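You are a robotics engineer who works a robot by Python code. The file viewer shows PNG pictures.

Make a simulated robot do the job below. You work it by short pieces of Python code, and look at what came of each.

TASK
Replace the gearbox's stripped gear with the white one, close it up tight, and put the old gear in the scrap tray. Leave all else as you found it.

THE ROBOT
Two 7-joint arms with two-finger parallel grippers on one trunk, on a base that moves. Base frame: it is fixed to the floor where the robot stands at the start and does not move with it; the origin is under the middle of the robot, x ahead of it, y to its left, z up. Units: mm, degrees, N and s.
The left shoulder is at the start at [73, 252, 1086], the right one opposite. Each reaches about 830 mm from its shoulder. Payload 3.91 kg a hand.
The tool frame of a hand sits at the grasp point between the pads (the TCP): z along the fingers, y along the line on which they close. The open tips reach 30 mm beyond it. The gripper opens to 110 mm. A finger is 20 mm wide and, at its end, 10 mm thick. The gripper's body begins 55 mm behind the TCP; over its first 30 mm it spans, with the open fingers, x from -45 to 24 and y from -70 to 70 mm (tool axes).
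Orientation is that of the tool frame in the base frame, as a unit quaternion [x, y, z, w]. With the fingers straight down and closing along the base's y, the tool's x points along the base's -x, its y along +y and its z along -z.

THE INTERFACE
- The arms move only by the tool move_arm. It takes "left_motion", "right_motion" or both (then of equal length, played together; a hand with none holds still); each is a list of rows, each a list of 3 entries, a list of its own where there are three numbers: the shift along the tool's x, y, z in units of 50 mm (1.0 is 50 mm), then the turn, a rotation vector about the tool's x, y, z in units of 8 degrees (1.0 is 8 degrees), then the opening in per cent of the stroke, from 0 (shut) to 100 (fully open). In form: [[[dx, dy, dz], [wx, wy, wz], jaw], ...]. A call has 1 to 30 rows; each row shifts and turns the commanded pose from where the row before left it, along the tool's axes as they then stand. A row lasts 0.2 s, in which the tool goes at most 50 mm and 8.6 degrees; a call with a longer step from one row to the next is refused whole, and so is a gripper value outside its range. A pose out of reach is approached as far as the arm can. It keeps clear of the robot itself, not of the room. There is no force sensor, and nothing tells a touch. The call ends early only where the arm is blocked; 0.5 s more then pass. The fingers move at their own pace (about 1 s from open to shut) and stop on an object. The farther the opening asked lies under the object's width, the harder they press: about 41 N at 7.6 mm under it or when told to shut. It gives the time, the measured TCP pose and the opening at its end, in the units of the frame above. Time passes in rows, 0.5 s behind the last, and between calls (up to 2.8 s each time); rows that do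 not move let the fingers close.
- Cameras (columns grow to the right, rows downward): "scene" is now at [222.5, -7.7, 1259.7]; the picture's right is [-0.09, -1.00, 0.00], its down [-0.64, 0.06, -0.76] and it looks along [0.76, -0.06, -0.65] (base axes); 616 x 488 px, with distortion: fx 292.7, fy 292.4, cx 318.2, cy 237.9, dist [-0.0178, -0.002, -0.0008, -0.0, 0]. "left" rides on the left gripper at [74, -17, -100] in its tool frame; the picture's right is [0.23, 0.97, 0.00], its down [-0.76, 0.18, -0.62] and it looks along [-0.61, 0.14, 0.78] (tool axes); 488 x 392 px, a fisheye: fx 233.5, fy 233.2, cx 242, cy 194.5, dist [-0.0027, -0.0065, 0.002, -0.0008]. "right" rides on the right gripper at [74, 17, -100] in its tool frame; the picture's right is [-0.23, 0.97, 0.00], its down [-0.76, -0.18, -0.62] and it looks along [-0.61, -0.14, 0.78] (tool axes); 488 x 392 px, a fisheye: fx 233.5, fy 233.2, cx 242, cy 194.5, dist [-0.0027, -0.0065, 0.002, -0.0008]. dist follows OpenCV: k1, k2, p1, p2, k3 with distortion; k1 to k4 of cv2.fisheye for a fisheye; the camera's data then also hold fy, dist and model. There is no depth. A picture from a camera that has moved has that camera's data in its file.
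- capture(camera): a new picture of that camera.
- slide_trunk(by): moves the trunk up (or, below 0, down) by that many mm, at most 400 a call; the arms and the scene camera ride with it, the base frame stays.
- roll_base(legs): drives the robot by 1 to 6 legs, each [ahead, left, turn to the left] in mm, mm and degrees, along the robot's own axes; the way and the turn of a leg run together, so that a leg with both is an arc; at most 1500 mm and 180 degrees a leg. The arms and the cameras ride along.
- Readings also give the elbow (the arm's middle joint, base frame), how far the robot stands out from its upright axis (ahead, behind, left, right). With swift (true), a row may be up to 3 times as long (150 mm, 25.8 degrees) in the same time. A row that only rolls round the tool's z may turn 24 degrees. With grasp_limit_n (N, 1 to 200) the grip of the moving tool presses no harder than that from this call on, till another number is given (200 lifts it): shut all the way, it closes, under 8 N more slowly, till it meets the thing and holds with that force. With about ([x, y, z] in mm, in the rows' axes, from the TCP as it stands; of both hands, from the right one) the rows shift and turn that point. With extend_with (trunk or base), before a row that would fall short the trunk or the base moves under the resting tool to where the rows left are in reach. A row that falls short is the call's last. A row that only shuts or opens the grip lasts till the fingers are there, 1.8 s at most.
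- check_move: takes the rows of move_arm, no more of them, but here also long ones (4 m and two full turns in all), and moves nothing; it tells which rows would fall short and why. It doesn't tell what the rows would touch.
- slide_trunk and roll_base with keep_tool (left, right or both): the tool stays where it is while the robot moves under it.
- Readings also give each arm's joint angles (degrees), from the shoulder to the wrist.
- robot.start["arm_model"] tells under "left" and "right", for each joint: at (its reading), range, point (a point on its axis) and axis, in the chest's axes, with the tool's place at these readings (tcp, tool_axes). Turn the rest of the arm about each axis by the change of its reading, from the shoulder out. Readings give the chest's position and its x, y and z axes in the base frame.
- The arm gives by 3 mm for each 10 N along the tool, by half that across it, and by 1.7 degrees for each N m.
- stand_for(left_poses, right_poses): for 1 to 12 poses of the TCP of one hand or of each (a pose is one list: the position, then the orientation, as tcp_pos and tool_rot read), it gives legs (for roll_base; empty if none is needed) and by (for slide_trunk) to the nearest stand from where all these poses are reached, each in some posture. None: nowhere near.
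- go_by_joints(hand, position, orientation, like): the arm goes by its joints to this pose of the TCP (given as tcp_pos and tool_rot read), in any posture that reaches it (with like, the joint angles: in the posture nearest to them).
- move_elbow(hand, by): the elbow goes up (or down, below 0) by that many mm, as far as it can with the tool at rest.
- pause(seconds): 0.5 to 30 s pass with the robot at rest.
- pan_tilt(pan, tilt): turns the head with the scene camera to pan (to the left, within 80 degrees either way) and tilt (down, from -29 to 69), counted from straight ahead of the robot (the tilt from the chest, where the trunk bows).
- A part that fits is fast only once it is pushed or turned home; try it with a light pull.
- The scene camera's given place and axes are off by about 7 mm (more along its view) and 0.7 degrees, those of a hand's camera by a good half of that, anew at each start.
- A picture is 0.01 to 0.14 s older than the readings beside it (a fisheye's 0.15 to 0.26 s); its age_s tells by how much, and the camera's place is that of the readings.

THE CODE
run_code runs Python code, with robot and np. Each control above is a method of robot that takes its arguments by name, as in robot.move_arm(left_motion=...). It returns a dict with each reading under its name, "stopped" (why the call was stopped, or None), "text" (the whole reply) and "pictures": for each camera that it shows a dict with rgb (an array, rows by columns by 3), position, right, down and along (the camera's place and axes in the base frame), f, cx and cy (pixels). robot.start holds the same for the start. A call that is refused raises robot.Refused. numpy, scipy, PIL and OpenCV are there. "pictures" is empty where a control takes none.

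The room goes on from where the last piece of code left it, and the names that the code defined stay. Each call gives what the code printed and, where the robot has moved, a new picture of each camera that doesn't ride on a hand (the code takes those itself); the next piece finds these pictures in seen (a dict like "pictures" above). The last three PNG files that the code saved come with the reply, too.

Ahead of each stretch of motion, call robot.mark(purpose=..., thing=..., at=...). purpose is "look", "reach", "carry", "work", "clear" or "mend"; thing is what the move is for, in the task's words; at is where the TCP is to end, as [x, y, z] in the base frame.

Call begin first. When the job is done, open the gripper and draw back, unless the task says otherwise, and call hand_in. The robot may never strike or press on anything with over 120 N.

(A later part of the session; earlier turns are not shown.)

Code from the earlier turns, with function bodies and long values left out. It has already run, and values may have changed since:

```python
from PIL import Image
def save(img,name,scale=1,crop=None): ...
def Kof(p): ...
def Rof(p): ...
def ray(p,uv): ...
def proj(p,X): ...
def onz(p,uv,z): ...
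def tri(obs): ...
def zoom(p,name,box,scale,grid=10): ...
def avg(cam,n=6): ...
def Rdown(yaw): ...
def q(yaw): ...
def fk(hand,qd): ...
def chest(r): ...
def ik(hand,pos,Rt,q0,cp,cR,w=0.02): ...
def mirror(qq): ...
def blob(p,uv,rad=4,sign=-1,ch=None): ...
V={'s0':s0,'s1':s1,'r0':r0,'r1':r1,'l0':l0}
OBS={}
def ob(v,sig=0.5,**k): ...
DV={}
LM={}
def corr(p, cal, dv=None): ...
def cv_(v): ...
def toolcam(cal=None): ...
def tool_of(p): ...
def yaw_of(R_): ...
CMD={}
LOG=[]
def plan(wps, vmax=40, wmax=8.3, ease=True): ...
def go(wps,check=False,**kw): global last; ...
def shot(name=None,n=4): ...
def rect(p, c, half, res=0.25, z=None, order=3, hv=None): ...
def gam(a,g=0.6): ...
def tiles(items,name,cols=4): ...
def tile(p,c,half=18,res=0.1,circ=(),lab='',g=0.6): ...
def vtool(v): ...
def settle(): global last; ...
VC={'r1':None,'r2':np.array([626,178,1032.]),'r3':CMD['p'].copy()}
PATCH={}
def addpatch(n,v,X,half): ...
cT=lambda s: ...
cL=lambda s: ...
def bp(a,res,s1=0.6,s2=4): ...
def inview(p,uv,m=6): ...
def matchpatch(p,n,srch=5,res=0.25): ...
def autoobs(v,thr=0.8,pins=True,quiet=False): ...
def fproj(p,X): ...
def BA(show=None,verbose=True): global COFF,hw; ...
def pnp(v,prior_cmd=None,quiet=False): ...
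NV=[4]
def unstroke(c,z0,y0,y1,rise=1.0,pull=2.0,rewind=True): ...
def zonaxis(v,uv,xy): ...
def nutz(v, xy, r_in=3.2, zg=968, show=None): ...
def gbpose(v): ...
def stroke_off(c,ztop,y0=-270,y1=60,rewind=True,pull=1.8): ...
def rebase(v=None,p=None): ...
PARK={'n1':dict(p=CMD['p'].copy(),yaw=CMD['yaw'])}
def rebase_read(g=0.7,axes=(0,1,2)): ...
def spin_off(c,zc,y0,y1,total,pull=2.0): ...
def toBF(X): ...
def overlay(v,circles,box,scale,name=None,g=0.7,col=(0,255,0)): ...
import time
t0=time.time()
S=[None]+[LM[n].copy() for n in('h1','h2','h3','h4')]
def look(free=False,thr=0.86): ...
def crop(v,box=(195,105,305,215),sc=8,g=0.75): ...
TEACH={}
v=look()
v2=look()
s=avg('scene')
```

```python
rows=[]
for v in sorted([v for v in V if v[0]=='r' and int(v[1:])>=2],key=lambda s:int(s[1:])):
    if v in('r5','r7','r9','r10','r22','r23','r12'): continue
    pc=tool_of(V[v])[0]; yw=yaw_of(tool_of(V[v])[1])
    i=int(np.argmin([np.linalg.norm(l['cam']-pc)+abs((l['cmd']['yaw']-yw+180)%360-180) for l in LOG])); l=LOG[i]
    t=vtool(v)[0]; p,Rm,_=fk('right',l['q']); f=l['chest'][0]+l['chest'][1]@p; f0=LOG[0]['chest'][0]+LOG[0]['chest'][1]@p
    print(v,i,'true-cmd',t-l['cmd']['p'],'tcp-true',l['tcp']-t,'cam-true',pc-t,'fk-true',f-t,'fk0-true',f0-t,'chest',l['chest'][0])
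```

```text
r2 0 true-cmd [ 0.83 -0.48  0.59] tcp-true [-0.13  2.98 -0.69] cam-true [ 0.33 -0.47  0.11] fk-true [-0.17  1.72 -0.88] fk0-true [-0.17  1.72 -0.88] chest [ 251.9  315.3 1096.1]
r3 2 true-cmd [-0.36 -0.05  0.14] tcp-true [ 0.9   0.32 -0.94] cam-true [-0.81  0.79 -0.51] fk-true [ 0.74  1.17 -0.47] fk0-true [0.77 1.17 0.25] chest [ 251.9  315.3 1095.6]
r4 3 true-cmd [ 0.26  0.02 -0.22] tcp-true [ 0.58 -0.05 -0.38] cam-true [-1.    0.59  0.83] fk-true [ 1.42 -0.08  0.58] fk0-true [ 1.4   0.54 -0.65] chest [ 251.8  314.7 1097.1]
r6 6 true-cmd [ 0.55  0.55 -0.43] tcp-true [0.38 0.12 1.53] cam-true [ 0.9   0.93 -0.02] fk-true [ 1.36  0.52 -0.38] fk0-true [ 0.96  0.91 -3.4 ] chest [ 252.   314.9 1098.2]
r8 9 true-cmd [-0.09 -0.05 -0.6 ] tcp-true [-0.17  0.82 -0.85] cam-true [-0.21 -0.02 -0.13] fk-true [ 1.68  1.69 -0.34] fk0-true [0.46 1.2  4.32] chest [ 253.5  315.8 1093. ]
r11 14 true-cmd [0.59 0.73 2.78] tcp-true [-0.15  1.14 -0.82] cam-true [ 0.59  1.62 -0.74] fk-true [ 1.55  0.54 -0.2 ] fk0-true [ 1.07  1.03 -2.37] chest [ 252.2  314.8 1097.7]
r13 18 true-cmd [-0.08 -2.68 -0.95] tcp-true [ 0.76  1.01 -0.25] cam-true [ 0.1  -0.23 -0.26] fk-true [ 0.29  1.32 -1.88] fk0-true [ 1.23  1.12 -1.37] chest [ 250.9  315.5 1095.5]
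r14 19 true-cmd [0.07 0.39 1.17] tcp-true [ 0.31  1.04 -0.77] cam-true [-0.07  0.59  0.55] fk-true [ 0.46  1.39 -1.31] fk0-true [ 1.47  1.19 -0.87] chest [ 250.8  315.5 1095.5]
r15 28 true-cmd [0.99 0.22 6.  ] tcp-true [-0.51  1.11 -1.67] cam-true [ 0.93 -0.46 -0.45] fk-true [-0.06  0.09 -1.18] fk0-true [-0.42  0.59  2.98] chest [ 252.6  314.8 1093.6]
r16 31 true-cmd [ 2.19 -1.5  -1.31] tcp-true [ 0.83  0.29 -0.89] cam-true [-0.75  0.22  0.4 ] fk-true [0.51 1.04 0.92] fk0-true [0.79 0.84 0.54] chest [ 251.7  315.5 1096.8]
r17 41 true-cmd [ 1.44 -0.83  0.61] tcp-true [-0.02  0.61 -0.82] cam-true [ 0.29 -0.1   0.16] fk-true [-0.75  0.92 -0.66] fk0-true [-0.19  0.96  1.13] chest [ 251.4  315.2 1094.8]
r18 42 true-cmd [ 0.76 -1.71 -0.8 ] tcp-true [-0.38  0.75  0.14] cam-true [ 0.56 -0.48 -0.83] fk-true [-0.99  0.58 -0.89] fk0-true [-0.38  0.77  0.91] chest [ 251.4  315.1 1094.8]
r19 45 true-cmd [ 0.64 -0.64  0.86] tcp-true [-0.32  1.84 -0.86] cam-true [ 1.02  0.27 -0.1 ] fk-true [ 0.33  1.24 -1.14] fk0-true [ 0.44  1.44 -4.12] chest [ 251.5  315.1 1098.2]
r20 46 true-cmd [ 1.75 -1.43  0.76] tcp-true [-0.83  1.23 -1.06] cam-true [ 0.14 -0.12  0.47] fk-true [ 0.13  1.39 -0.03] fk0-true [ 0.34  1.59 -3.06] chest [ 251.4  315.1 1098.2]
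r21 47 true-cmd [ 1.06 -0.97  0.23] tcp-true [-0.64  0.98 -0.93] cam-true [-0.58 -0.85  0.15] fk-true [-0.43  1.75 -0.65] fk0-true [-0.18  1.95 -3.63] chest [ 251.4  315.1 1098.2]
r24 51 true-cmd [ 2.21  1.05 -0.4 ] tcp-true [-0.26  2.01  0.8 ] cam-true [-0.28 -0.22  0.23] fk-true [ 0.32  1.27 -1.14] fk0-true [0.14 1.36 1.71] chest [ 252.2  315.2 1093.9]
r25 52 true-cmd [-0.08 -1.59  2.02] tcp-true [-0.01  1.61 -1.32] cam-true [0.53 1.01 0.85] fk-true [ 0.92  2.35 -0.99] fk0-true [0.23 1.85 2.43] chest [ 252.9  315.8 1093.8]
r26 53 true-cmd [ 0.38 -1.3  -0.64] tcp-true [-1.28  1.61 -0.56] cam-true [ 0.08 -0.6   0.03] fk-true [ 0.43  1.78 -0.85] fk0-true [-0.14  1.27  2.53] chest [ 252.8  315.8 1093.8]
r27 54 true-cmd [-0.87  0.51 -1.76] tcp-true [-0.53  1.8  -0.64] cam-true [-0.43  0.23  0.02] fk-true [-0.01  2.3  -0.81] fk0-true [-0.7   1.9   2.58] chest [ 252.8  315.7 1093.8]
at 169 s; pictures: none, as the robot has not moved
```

```python
def tcam(v):
    p=toolcam(); p['rgb']=(V[v] if isinstance(v,str) else v)['rgb']; return p
def inhand(uv,z): return onz(toolcam(),uv,z)
ztop=962.36-946.3; c=inhand((246.8,172.7),ztop); print('top centre in tool',c)
tc=toolcam(); d=tc['position'][:2]-c[:2]; d/=np.linalg.norm(d)
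for zb in(37,38,39,40,41): print(zb,proj(tc,np.r_[c[:2]+6.3*d,zb]))
print(zonaxis('r27',(248.3,134),S[1]),zonaxis('s4',(311,247.5),S[1]))
overlay(tcam('r27'),[(c,ztop,6.3),(c,39.6,6.3)],(225,135,275,190),14,'a.png')
CMD['p']+=[-0.4,-0.2,-0.45]
P=[715,228]
go([dict(p=[657,136,1014],n=1,ease=False),dict(p=[705,212,1012],v=35,ease=False),dict(p=[P[0],P[1],975],n=2,ease=False),dict(p=[P[0],P[1],922],n=2,ease=False),dict(p=[P[0],P[1],908.2],n=3)]); settle(); v=look()
tiles([crop('r27',sc=5),crop(v,sc=5)],'b.png',2)
s=avg('scene'); zoom(s,'c.png',(200,190,340,300),8)
```

```text
top centre in tool [ 0.91 -0.45 16.06]
37 [245.98 148.46]
38 [245.96 147.8 ]
39 [245.94 147.15]
40 [245.91 146.5 ]
41 [245.89 145.87]
[654.21 129.1  924.74] [653.53 129.35 923.92]
t 171.6 rows 11 stop None | cmd [715.  228.  908.2] -94.7 tcp-cmd [-1.5  0.7  0. ] cam-cmd [ 0.48 -1.19 -0.55] rot [0.01 0.16 0.24] grip 12.6 q [128.7, 25.2, -97.7, 95.8, -83.4, 85.0, -15.4] chz 1092.8
settled: tcp-cmd [-1.5  0.6 -0.1] cam-cmd [ 0.47 -1.3  -0.54] rot [0.   0.16 0.24] grip 12.6 None
['L0', 'pC', 'pB', 'pE']
r28 n 4 true [714.04 226.73 908.58] true-cmd [-0.96 -1.27  0.38] sd [0.32 0.28 0.48] rot [0.06 0.02 0.08] rms 0.25 {}
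at 172 s; pictures: scene, a.png, b.png, c.png
```

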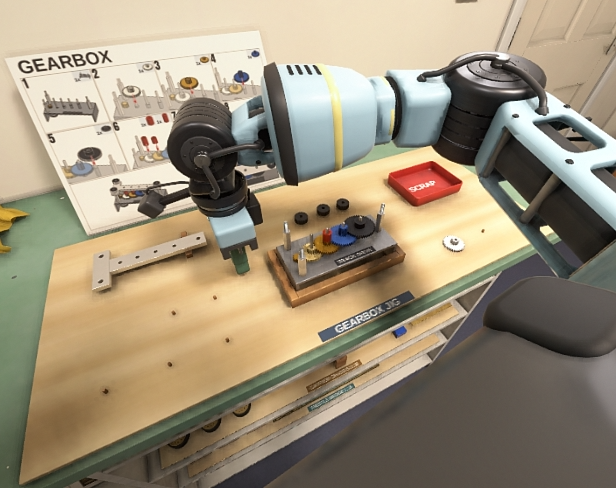

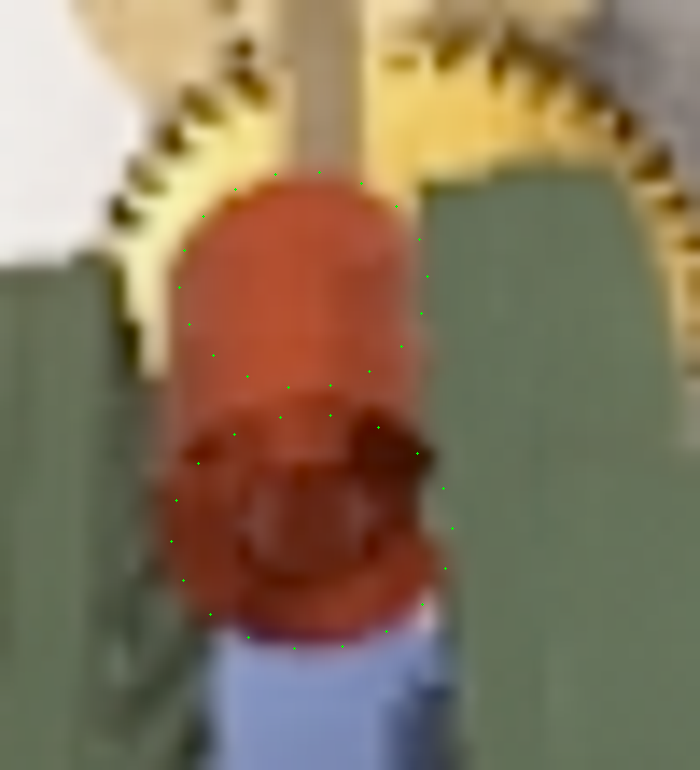

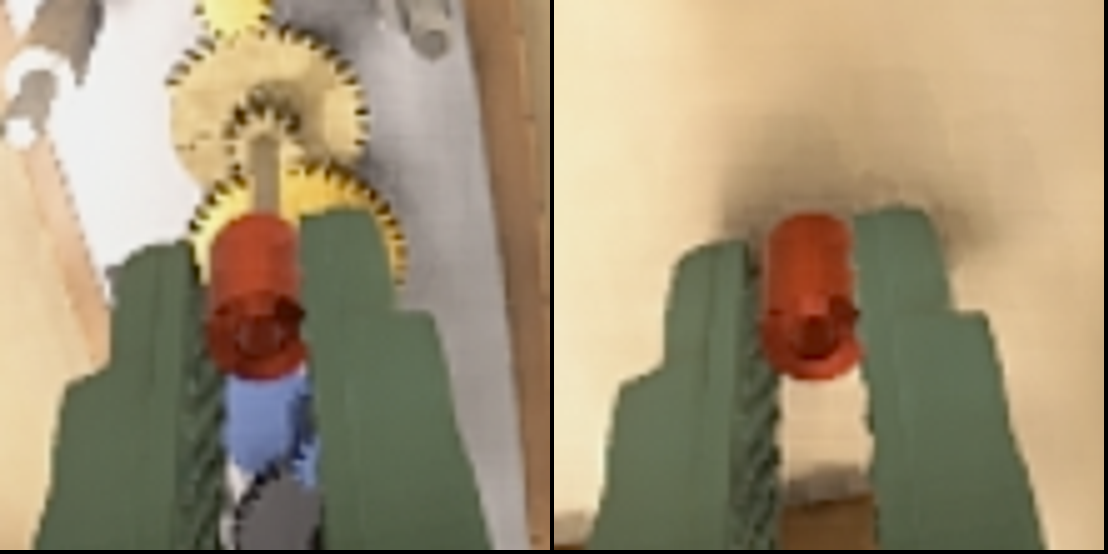

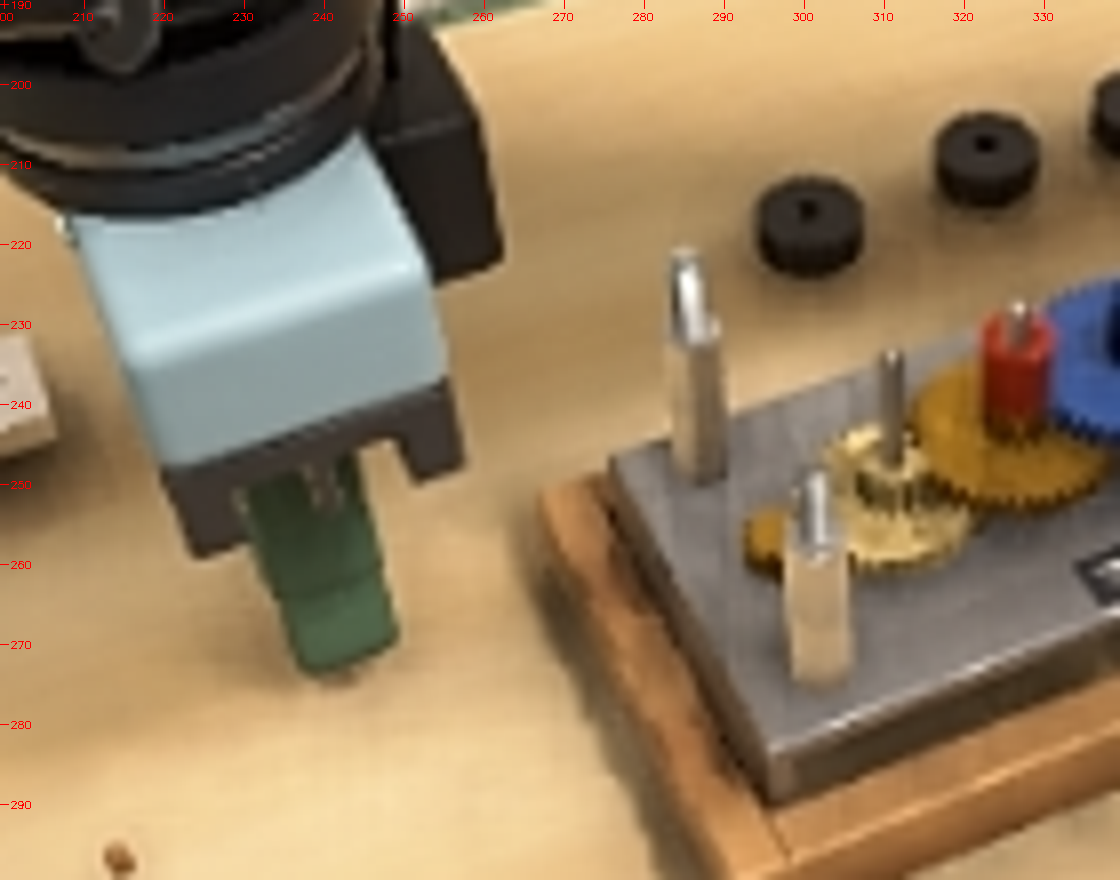

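```python
go([dict(p=CMD['p']+[0,0,-1.4],n=1),dict(n=1),dict(jaw=28,n=1)]); settle(); v=look(); PARK['sp1']=dict(p=CMD['p'].copy(),view=v); va=v
robot.mark(purpose='reach',thing='spacer',at=[651.6,103.5,966])
go([dict(p=CMD['p']+[0,0,45],n=2,ease=False),dict(p=[708,215,1003],n=2,ease=False),dict(p=[S[2][0],S[2][1],1003],v=45),dict(p=[S[2][0],S[2][1],965.5],n=4)]); settle(); v=look()
overlay(v,[(S[2],946.3,6.3),(S[2],921.3,21),(S[2],953.8,1.2),(S[1],953.8,1.2),(S[1],924,7),(S[1],913.8,19)],(185,80,315,210),8,'a.png')
tiles([crop('r28',sc=5),crop(va,sc=5)],'b.png',2)
```

```text
t 173.0 rows 3 stop None | cmd [715.  228.  906.8] -94.7 tcp-cmd [-1.6  1.5 -1.1] cam-cmd [-1.67  0.98 -0.07] rot [0.05 0.23 0.21] grip 27.7 q [128.4, 25.0, -97.7, 95.8, -83.5, 84.9, -15.2] chz 1092.8
settled: tcp-cmd [-1.6  1.6 -1. ] cam-cmd [-1.63  1.08  0.12] rot [0.05 0.21 0.22] grip 27.7 None
['L0', 'pB', 'pC', 'pE']
r29 n 4 true [713.72 228.15 906.72] true-cmd [-1.28  0.15 -0.08] sd [0.31 0.29 0.46] rot [ 0.05 -0.03  0.12] rms 0.26 {}
t 176.3 rows 12 stop None | cmd [651.52 103.49 965.5 ] -94.7 tcp-cmd [-1.12  1.81 -0.6 ] cam-cmd [ 0.58  0.05 -0.23] rot [0.05 0.1  0.33] grip 27.7 q [135.4, 49.0, -94.5, 116.3, -78.6, 91.6, -18.2] chz 1092.4
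settled: tcp-cmd [-1.12  1.81 -0.5 ] cam-cmd [ 0.68  0.06 -0.13] rot [0.05 0.09 0.33] grip 27.7 None
['L0', 'L1', 'L2', 'L3', 'L4', 'k1', 'k2', 'k3']
r30 n 8 true [651.24 103.83 965.4 ] true-cmd [-0.28  0.34 -0.1 ] sd [0.33 0.25 0.29] rot [0.01 0.07 0.02] rms 0.06 {}
at 177 s; pictures: scene, a.png, b.png
```

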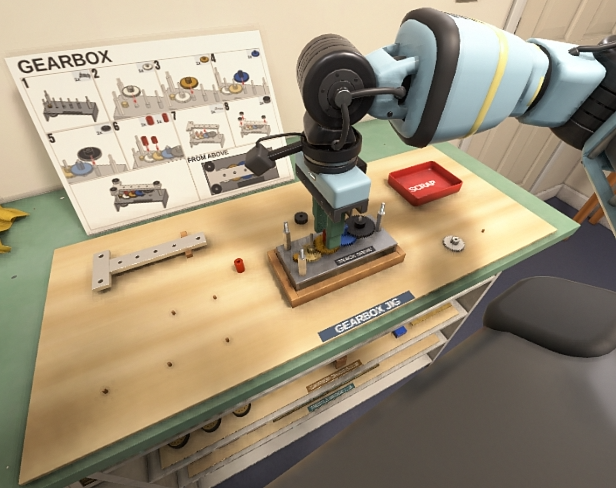

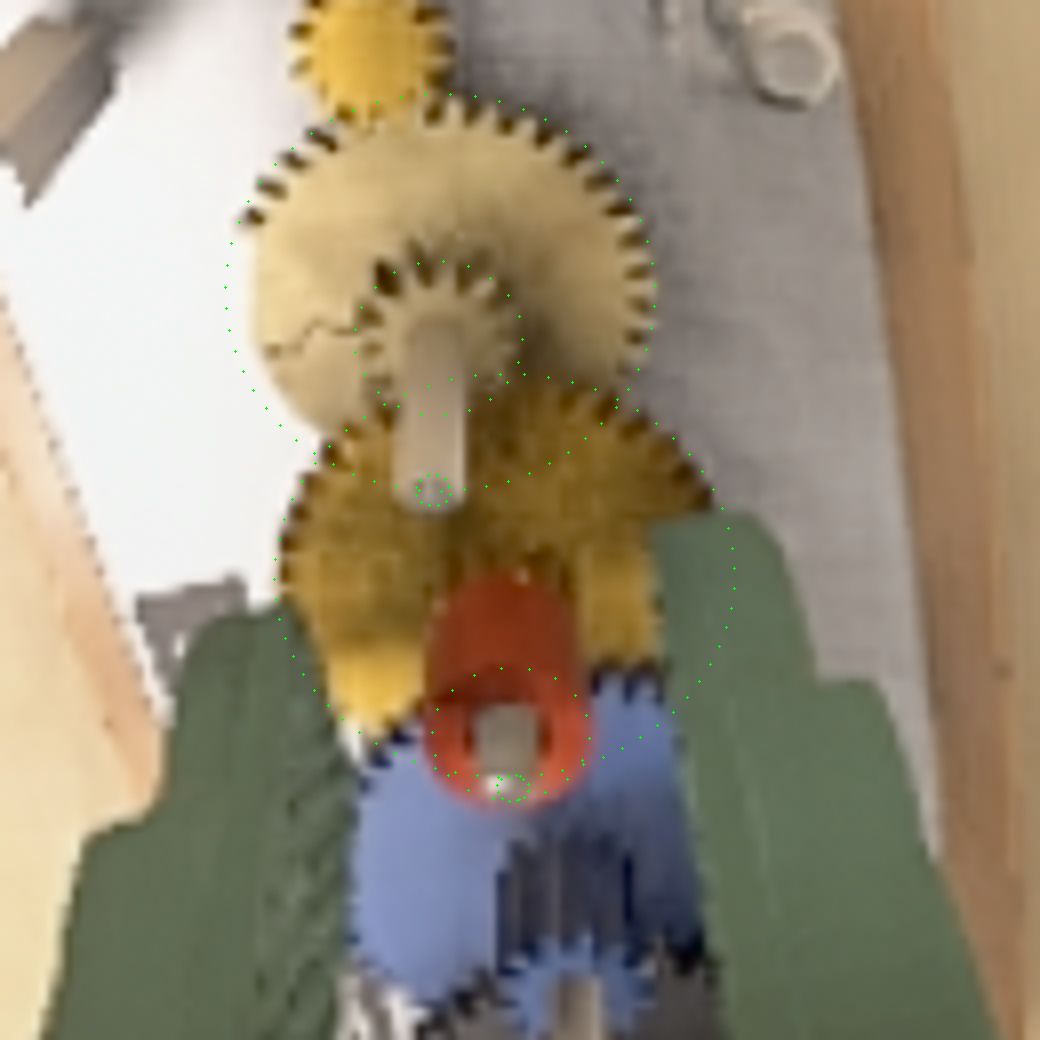

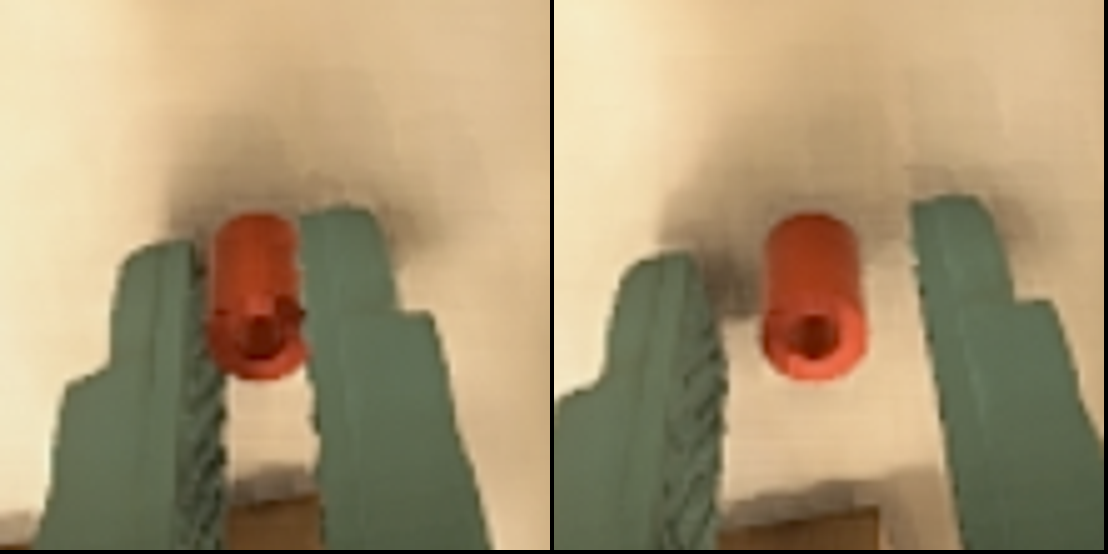

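```python
go([dict(jaw=0,n=1)]); settle(); v=look(); TEACH['sp2']=v
robot.mark(purpose='carry',thing='spacer',at=[718,262,903])
P=[718,262]
go([dict(p=CMD['p']+[0,0,28],n=4,ease=False),dict(p=CMD['p']+[2,4,44],n=1,ease=False),dict(p=[708,245,1010],v=40,ease=False),dict(p=[P[0],P[1],970],n=2,ease=False),dict(p=[P[0],P[1],917],n=2,ease=False),dict(p=[P[0],P[1],902.6],n=3)]); settle(); v2=look()
tiles([crop(v,sc=5),crop(v2,sc=5)],'b.png',2)
s=avg('scene'); V['s5']=s; DV['s5']=np.zeros(6); autoobs('s5',0.83); pnp('s5',quiet=True); zoom(s,'c.png',(265,190,405,300),8)
print(zonaxis('s5',(326.5,239),S[2]))
overlay(tcam(v2),[((0.3,-0.3),19.1,6.3),((0.3,-0.3),34.4,6.3)],(225,135,275,190),14,'a.png')
```

```text
t 177.3 rows 1 stop None | cmd [651.52 103.49 965.5 ] -94.7 tcp-cmd [-0.82  1.81 -0.5 ] cam-cmd [ 0.95  0.05 -0.14] rot [0.05 0.06 0.33] grip 12.6 q [135.4, 49.0, -94.4, 116.2, -78.6, 91.6, -18.2] chz 1092.4
settled: tcp-cmd [-0.82  1.81 -0.5 ] cam-cmd [ 0.87  0.03 -0.14] rot [0.04 0.04 0.33] grip 12.6 None
['L0', 'L1', 'L2', 'L3', 'L4', 'k1', 'k2', 'k3']
r31 n 8 true [651.48 103.77 965.52] true-cmd [-0.04  0.28  0.02] sd [0.33 0.25 0.29] rot [-0.    0.07  0.02] rms 0.07 {}
t 181.3 rows 16 stop None | cmd [718.  262.  902.6] -94.7 tcp-cmd [-0.6  2.  -0.8] cam-cmd [-0.99 -0.13 -0.18] rot [-0.07  0.07  0.22] grip 12.6 q [127.4, 19.5, -97.9, 91.6, -83.8, 84.1, -13.9] chz 1096.0
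settled: tcp-cmd [-0.7  2.  -0.8] cam-cmd [-1.01 -0.13 -0.18] rot [-0.07  0.09  0.23] grip 12.6 None
['pB', 'pC', 'pE', 'pD']
r32 n 4 true [715.95 261.49 902.7 ] true-cmd [-2.05 -0.51  0.1 ] sd [0.41 0.27 0.55] rot [0.05 0.   0.11] rms 0.56 {'pD': (-1.0, 0.5)}
s5 {'T0': 0.86, 'T1': 0.88, 'T2': 0.84, 'T3': 0.89, 'L0': 0.99, 'L1': 0.96, 'L2': 0.96, 'L3': 0.97, 'L4': 0.97, 'k1': 0.96, 'k2': 0.97, 'k3': 0.96, 'pA': 'b', 'pB': 'b', 'pC': 'b', 'pD': 'b', 'pE': 'b', 'pR': 'b'}
[651.12 102.9  932.8 ]
at 182 s; pictures: scene, b.png, c.png, a.png
```

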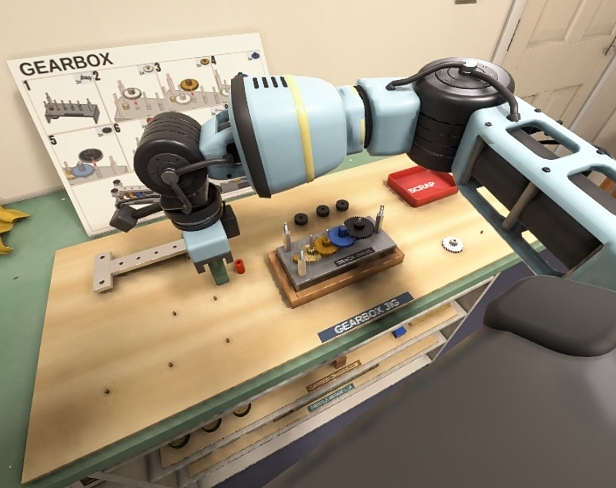

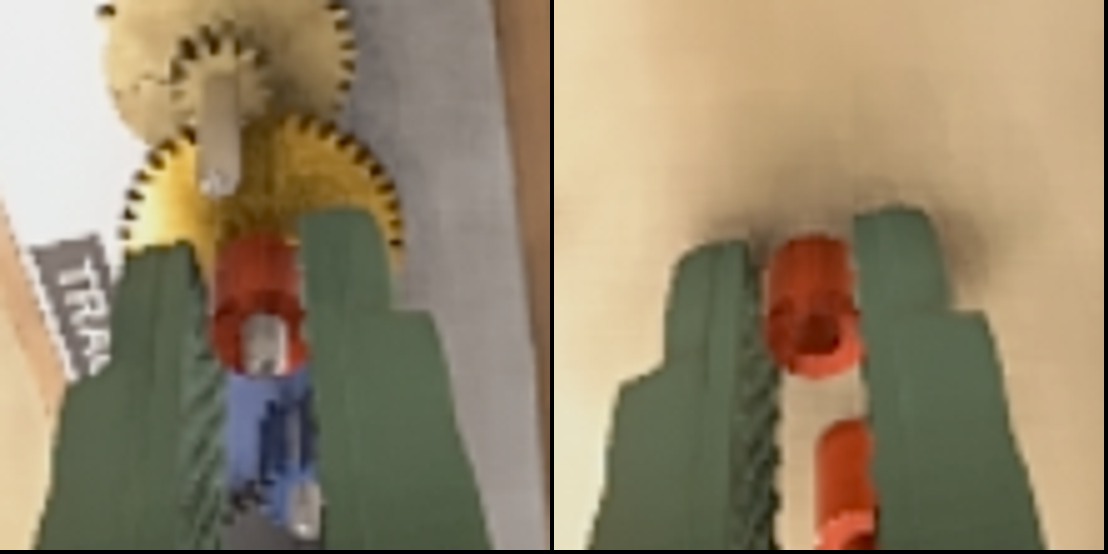

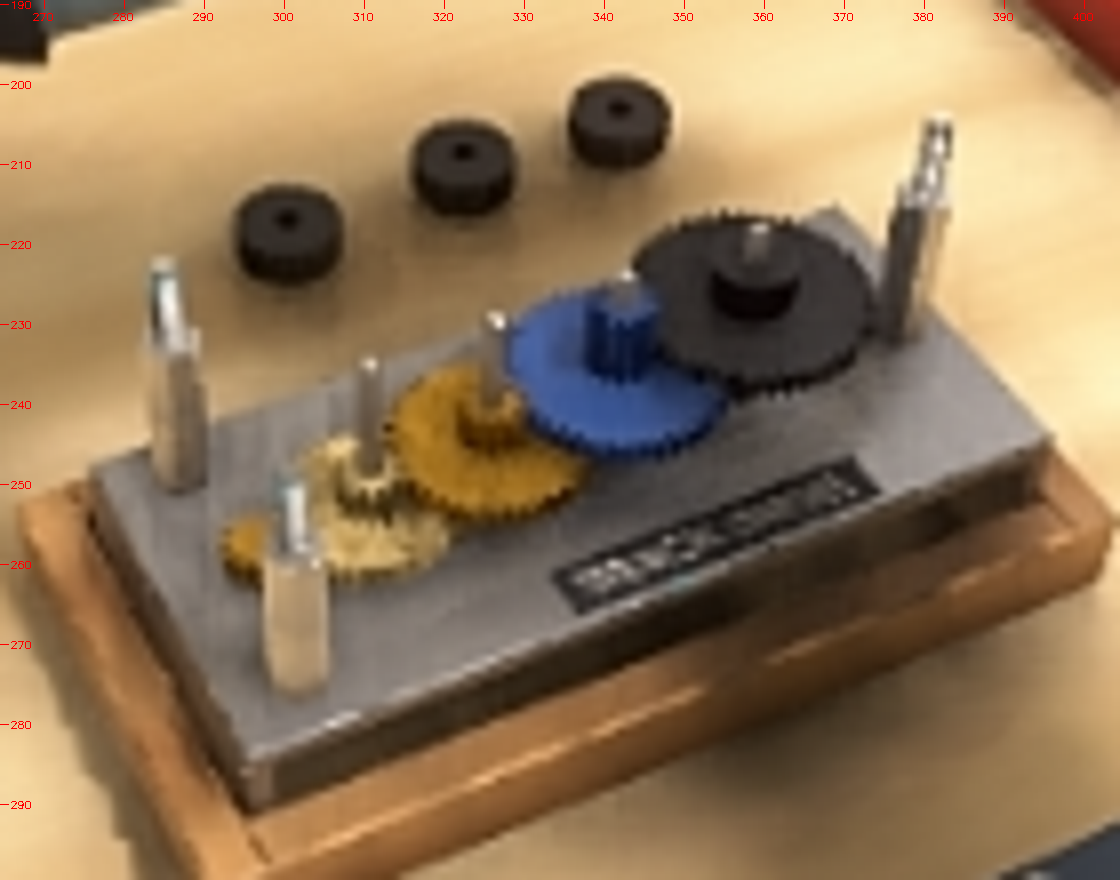

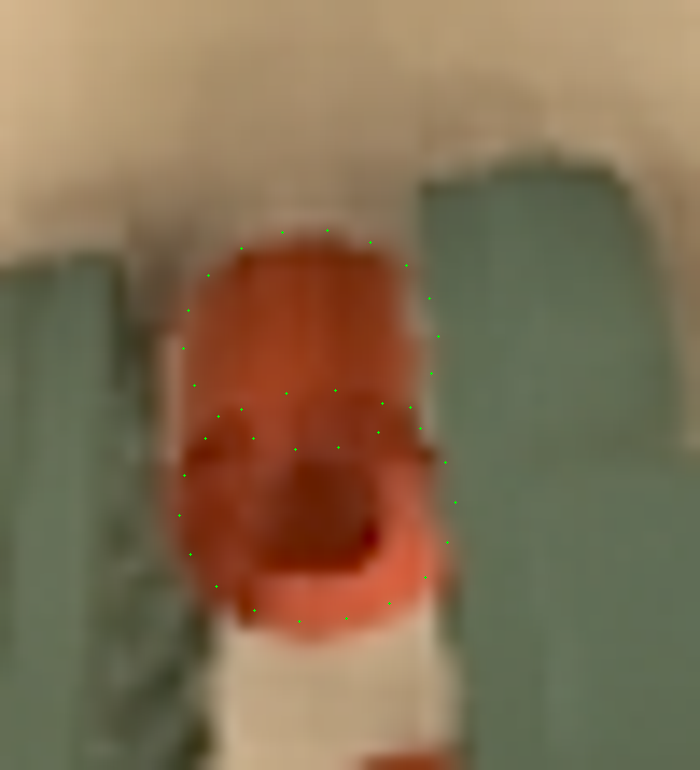

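```python
go([dict(p=CMD['p']+[0,0,-0.6],n=1),dict(jaw=28,n=1)]); settle(); v=look(); PARK['sp2']=dict(p=CMD['p'].copy(),view=v); va=v
robot.mark(purpose='reach',thing='black gear',at=[646.7,46.4,967.5])
go([dict(p=CMD['p']+[0,0,45],n=2,ease=False),dict(p=[710,248,1003],n=2,ease=False),dict(p=[S[4][0],S[4][1],1003],v=48,jaw=32),dict(p=[S[4][0],S[4][1],968],n=4)]); settle(); v=look()
overlay(v,[(S[4],944.8,8.5),(S[4],935.3,24.5),(S[4],953.8,1.2),(S[3],953.8,1.2),(S[3],945.8,7),(S[3],928.3,22.5),(S[2],953.8,1.2)],(185,80,315,210),8,'a.png')
tiles([crop('r32',sc=5),crop(va,sc=5)],'b.png',2)
save(gam(V[v]['rgb'],0.9),'c.png',2)
```

```text
t 182.6 rows 2 stop None | cmd [718. 262. 902.] -94.7 tcp-cmd [-2.3  2.8  0. ] cam-cmd [-0.83 -1.19 -0.3 ] rot [-0.06  0.06  0.4 ] grip 27.8 q [127.3, 19.5, -98.0, 91.6, -83.9, 84.1, -13.9] chz 1095.9
settled: tcp-cmd [-2.3  2.7 -0.1] cam-cmd [-0.83 -1.27 -0.41] rot [-0.05  0.05  0.4 ] grip 27.8 None
['pB', 'pC', 'pD', 'pE']
r33 n 4 true [715.97 261.35 901.5 ] true-cmd [-2.03 -0.65 -0.5 ] sd [0.39 0.26 0.55] rot [ 0.05 -0.02  0.03] rms 0.53 {'pD': (-0.9, 0.7)}
t 186.2 rows 14 stop None | cmd [646.59  46.39 968.  ] -94.7 tcp-cmd [-1.69  0.41 -1.3 ] cam-cmd [-0.18 -1.19 -0.46] rot [ 0.04 -0.03  0.4 ] grip 31.7 q [135.9, 58.4, -94.5, 117.9, -79.2, 93.5, -25.8] chz 1092.8
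settled: tcp-cmd [-1.69  0.41 -1.1 ] cam-cmd [-0.11 -1.25 -0.2 ] rot [ 0.06 -0.08  0.38] grip 31.7 None
['T0', 'T1', 'L0', 'L1', 'L2', 'L3', 'L4', 'k1', 'k2', 'k3']
r34 n 10 true [646.18  45.82 967.82] true-cmd [-0.4  -0.57 -0.18] sd [0.22 0.19 0.28] rot [-0.01  0.23 -0.01] rms 0.19 {}
at 187 s; pictures: scene, a.png, b.png, c.png
```

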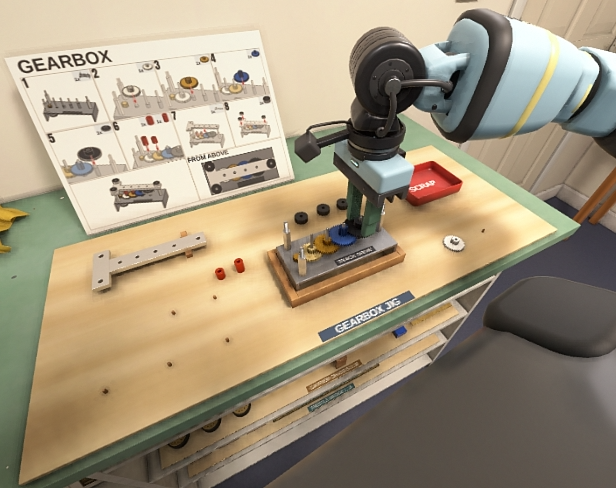

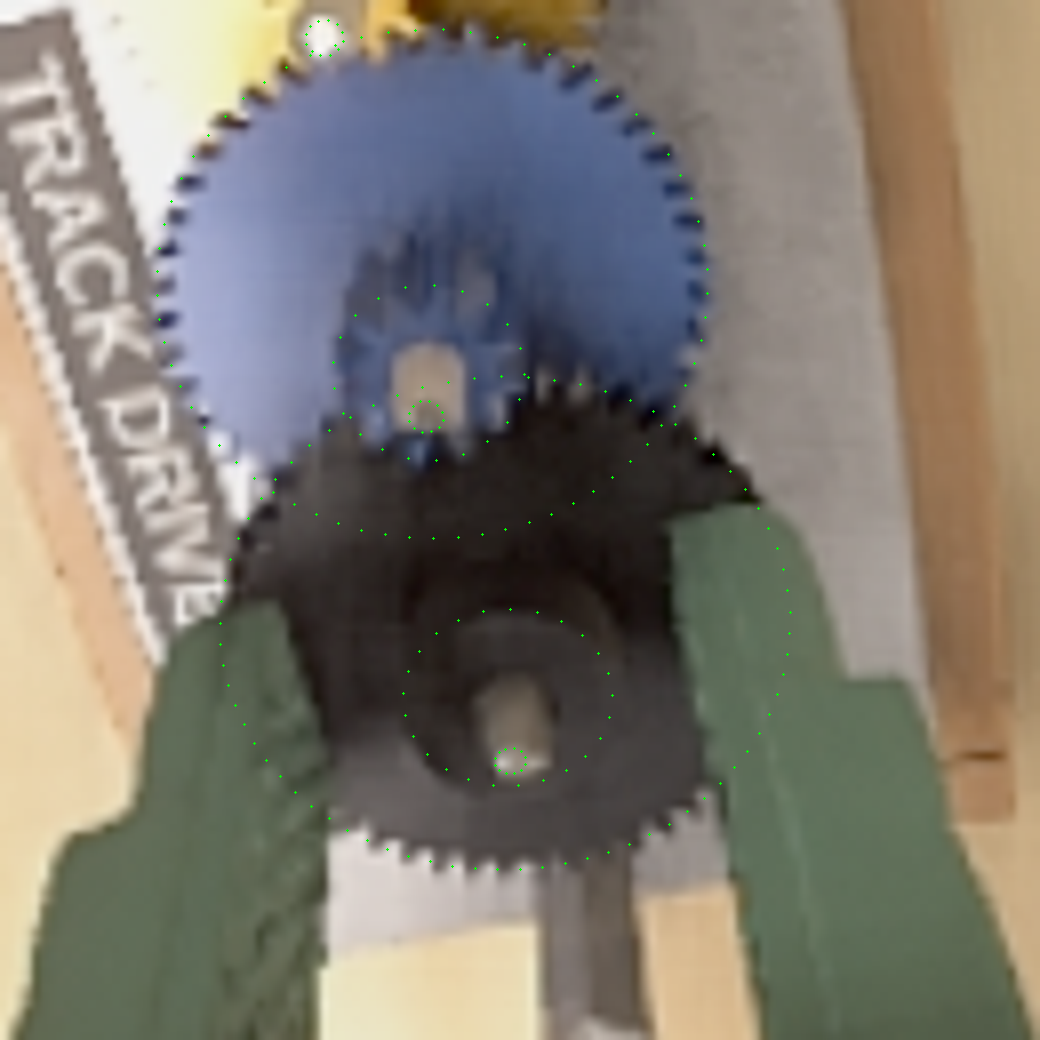

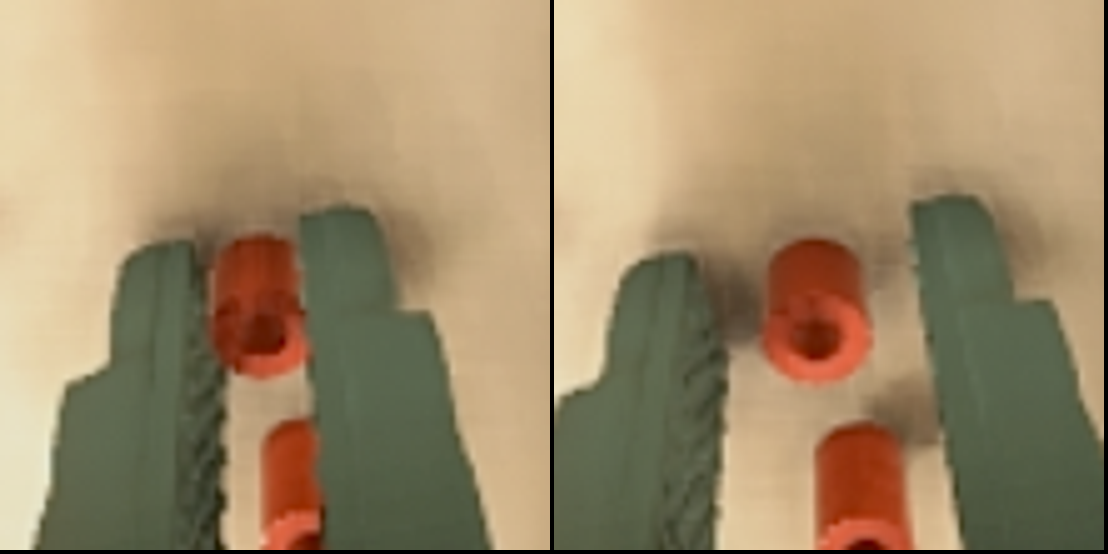

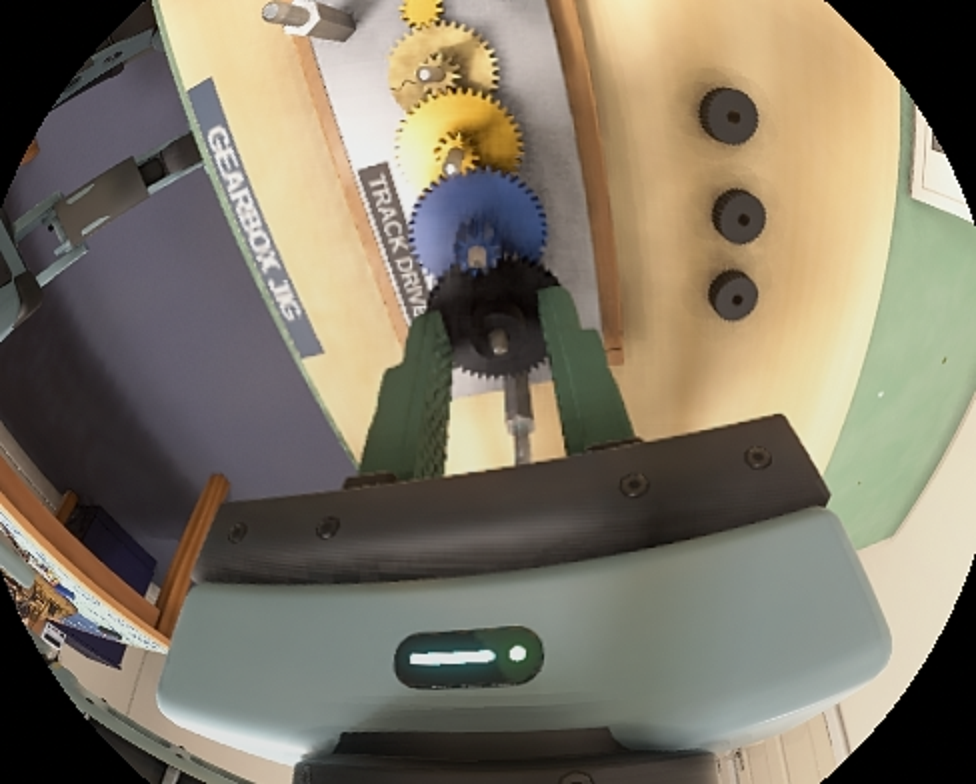

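```python
go([dict(p=CMD['p']+[0.6,0.5,-0.6],n=1,jaw=24),dict(jaw=0,n=1)]); settle(); v=look(); TEACH['black']=v
robot.mark(purpose='carry',thing='black gear',at=[592,237,905])
go([dict(p=CMD['p']+[0,0,28],n=5,ease=False),dict(p=CMD['p']+[0,0,44],n=1,ease=False)]); settle(); v2=look()
tiles([crop(v,sc=5),crop(v2,sc=5)],'b.png',2)
s=avg('scene'); V['s6']=s; DV['s6']=np.zeros(6); autoobs('s6',0.83); pnp('s6',quiet=True); zoom(s,'c.png',(285,170,405,270),9)
```

```text
t 187.7 rows 2 stop None | cmd [647.19  46.89 967.4 ] -94.7 tcp-cmd [-0.49  0.61 -0.4 ] cam-cmd [-1.31 -1.22  0.31] rot [-0.11 -0.08  0.3 ] grip 17.1 q [135.9, 58.2, -94.5, 117.7, -79.3, 93.6, -25.7] chz 1092.9
settled: tcp-cmd [-0.49  0.61 -0.4 ] cam-cmd [-1.33 -1.13  0.33] rot [-0.12 -0.07  0.29] grip 17.1 None
['T0', 'T1', 'L0', 'L1', 'L2', 'L3', 'L4', 'k1', 'k2', 'k3']
r35 n 10 true [647.22  46.35 967.53] true-cmd [ 0.04 -0.54  0.13] sd [0.26 0.19 0.28] rot [ 0.04  0.31 -0.02] rms 0.22 {}
t 189.9 rows 6 stop None | cmd [ 647.19   46.89 1011.4 ] -94.7 tcp-cmd [-1.69  0.01 -0.7 ] cam-cmd [-0.12  0.72 -0.08] rot [ 0.03 -0.12  0.32] grip 17.1 q [139.3, 57.2, -91.2, 115.4, -74.8, 98.4, -26.1] chz 1092.8
settled: tcp-cmd [-1.39 -0.19 -1.  ] cam-cmd [ 0.21  0.59 -0.36] rot [ 0.01 -0.13  0.33] grip 17.1 None
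['T0', 'T1', 'T2', 'L0', 'L1', 'L2', 'L3', 'L4', 'k1', 'k2', 'k3']
r36 n 11 true [ 648.     46.33 1010.51] true-cmd [ 0.82 -0.56 -0.89] sd [0.33 0.26 0.37] rot [-0.    0.32  0.02] rms 0.24 {}
s6 {'T1': 0.84, 'T2': 0.86, 'T3': 0.88, 'L0': 0.99, 'L1': 0.96, 'L2': 0.98, 'L3': 0.96, 'L4': 0.96, 'k1': 0.97, 'k2': 0.97, 'k3': 0.95, 'pA': 'b', 'pB': 'b', 'pC': 'b', 'pD': 'b', 'pE': 'b', 'pR': 'b'}
at 190 s; pictures: scene, b.png, c.png
```

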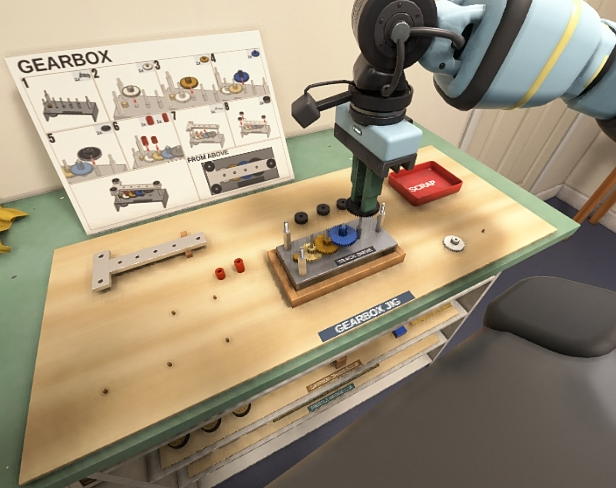

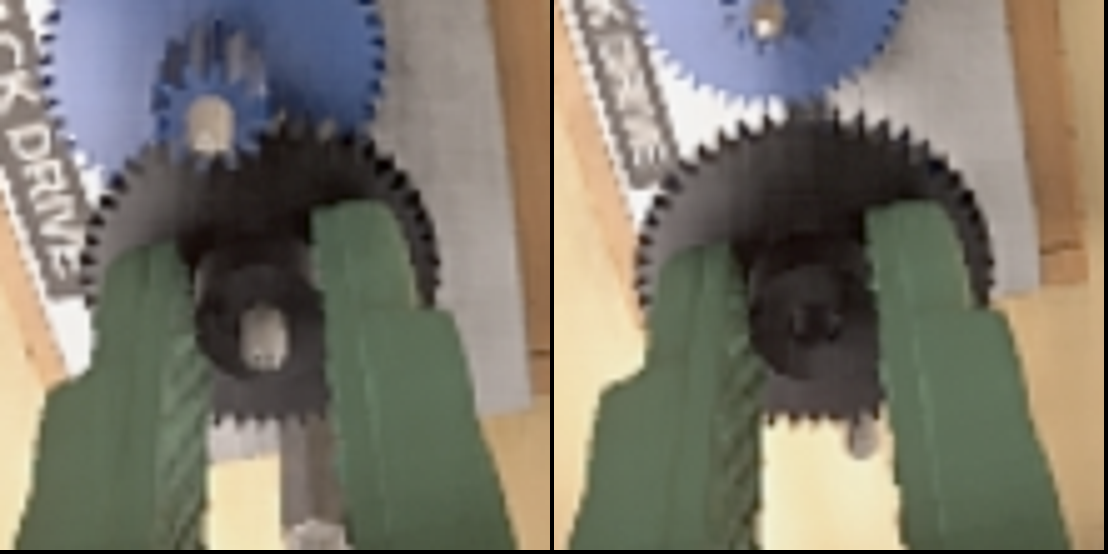

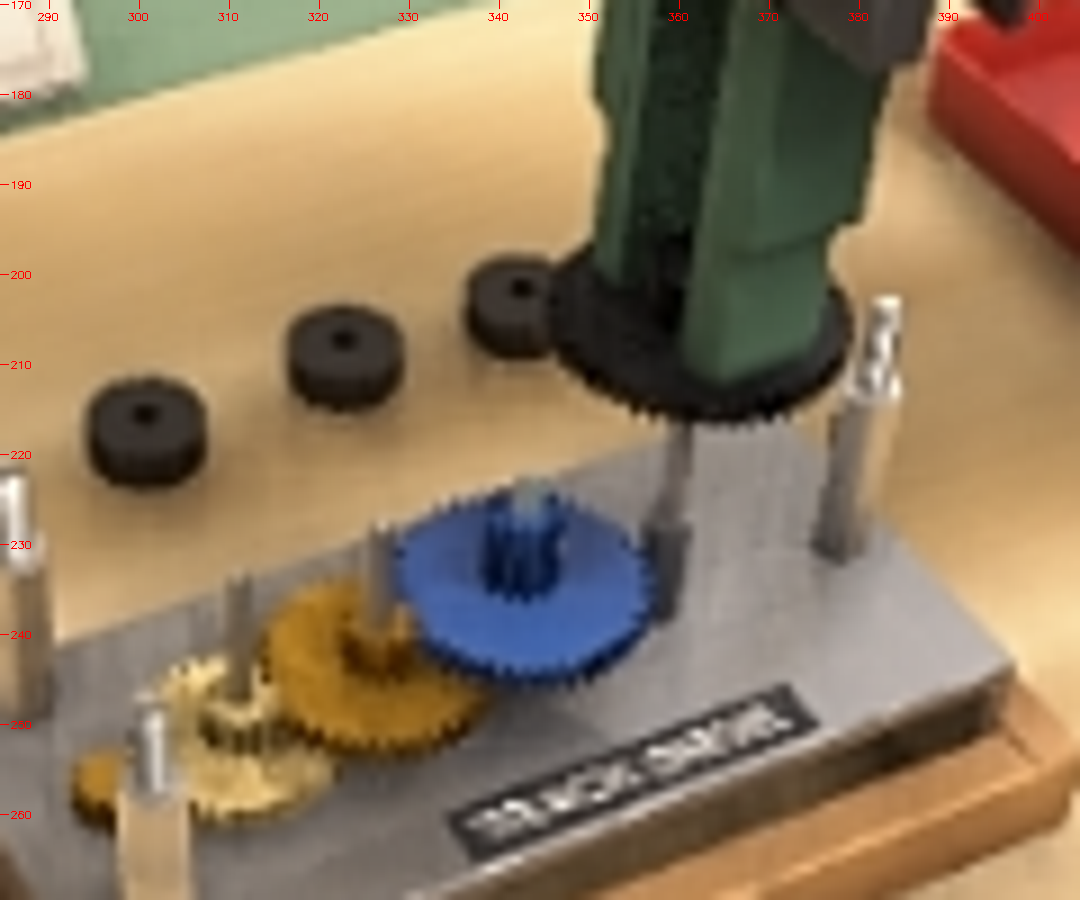

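```python
print('shoulder',zonaxis('s6',(358.4,228.2),S[4]))
def park_path(P,z,zt=1012):
    c=CMD['p']; d=np.array([P[0],P[1],zt])-c; d[2]=0; e=np.array([P[0],P[1],zt])-12*d/np.linalg.norm(d)
    return [dict(p=e-[0,0,3],v=45),dict(p=[P[0],P[1],z+60],n=2,ease=False),dict(p=[P[0],P[1],z+14],n=2,ease=False),dict(p=[P[0],P[1],z],n=3)]
go(park_path([592,237],904.6)); settle(); v2=look()
go([dict(jaw=32,n=1)]); settle(); va=look(); PARK['black']=dict(p=CMD['p'].copy(),view=va)
tiles([crop(v2,sc=5),crop(va,sc=5)],'b.png',2)
robot.mark(purpose='reach',thing='blue gear',at=[649.4,75.8,963])
go([dict(p=CMD['p']+[0,0,45],n=2,ease=False),dict(p=[596,225,1003],n=2,ease=False),dict(p=[S[3][0]+0.4,S[3][1],1003],v=48,jaw=30),dict(p=[S[3][0]+0.4,S[3][1],963],n=4)]); settle(); v=look()
overlay(v,[(S[4],953.8,1.2),(S[3],953.8,1.2),(S[3],945.8,7),(S[3],928.3,22.5),(S[2],953.8,1.2),(S[2],931.3,7),(S[2],921.3,21)],(185,80,315,210),8,'a.png')
```

```text
shoulder [646.7   46.51 928.81]
t 193.3 rows 13 stop None | cmd [592.  237.  904.6] -94.7 tcp-cmd [ 0.1  1.4 -1. ] cam-cmd [ 0.7  -0.63 -0.74] rot [ 0.02 -0.03  0.39] grip 17.1 q [130.6, 28.4, -99.0, 121.4, -84.7, 81.9, 6.7] chz 1097.5
settled: tcp-cmd [ 0.1  1.4 -1. ] cam-cmd [ 0.71 -0.6  -0.76] rot [ 0.04 -0.03  0.39] grip 17.1 None
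['pC', 'pE']
r37 n 2 true [592.34 236.24 905.08] true-cmd [ 0.34 -0.76  0.48] sd [0.29 0.3  0.76] rot [ 0.01 -0.02  0.04] rms 0.41 {}
t 194.3 rows 1 stop None | cmd [592.  237.  904.6] -94.7 tcp-cmd [ 0.1  1.4 -1. ] cam-cmd [ 0.8  -0.6  -0.76] rot [ 0.04 -0.03  0.39] grip 31.7 q [130.6, 28.4, -99.0, 121.4, -84.7, 81.8, 6.7] chz 1097.5
settled: tcp-cmd [ 0.1  1.4 -1. ] cam-cmd [ 0.71 -0.61 -0.76] rot [ 0.04 -0.03  0.39] grip 31.7 None
['pC', 'pE']
r38 n 2 true [592.34 236.23 905.08] true-cmd [ 0.34 -0.77  0.48] sd [0.29 0.3  0.76] rot [ 0.01 -0.02  0.04] rms 0.41 {}
t 197.9 rows 13 stop None | cmd [649.74  75.8  963.  ] -94.7 tcp-cmd [-0.54 -0.5  -1.7 ] cam-cmd [ 0.53 -1.61  0.09] rot [0.1  0.05 0.4 ] grip 30.1 q [134.5, 53.7, -94.3, 117.2, -79.7, 92.1, -21.9] chz 1094.8
settled: tcp-cmd [-0.64 -0.6  -2.  ] cam-cmd [ 0.4  -1.68 -0.24] rot [0.11 0.02 0.41] grip 30.1 None
['T0', 'L0', 'L1', 'L2', 'L3', 'L4', 'k1', 'k2', 'k3']
r39 n 9 true [650.85  75.19 962.04] true-cmd [ 1.11 -0.61 -0.96] sd [0.28 0.22 0.27] rot [ 0.04  0.12 -0.04] rms 0.17 {}
at 198 s; pictures: scene, b.png, a.png
```

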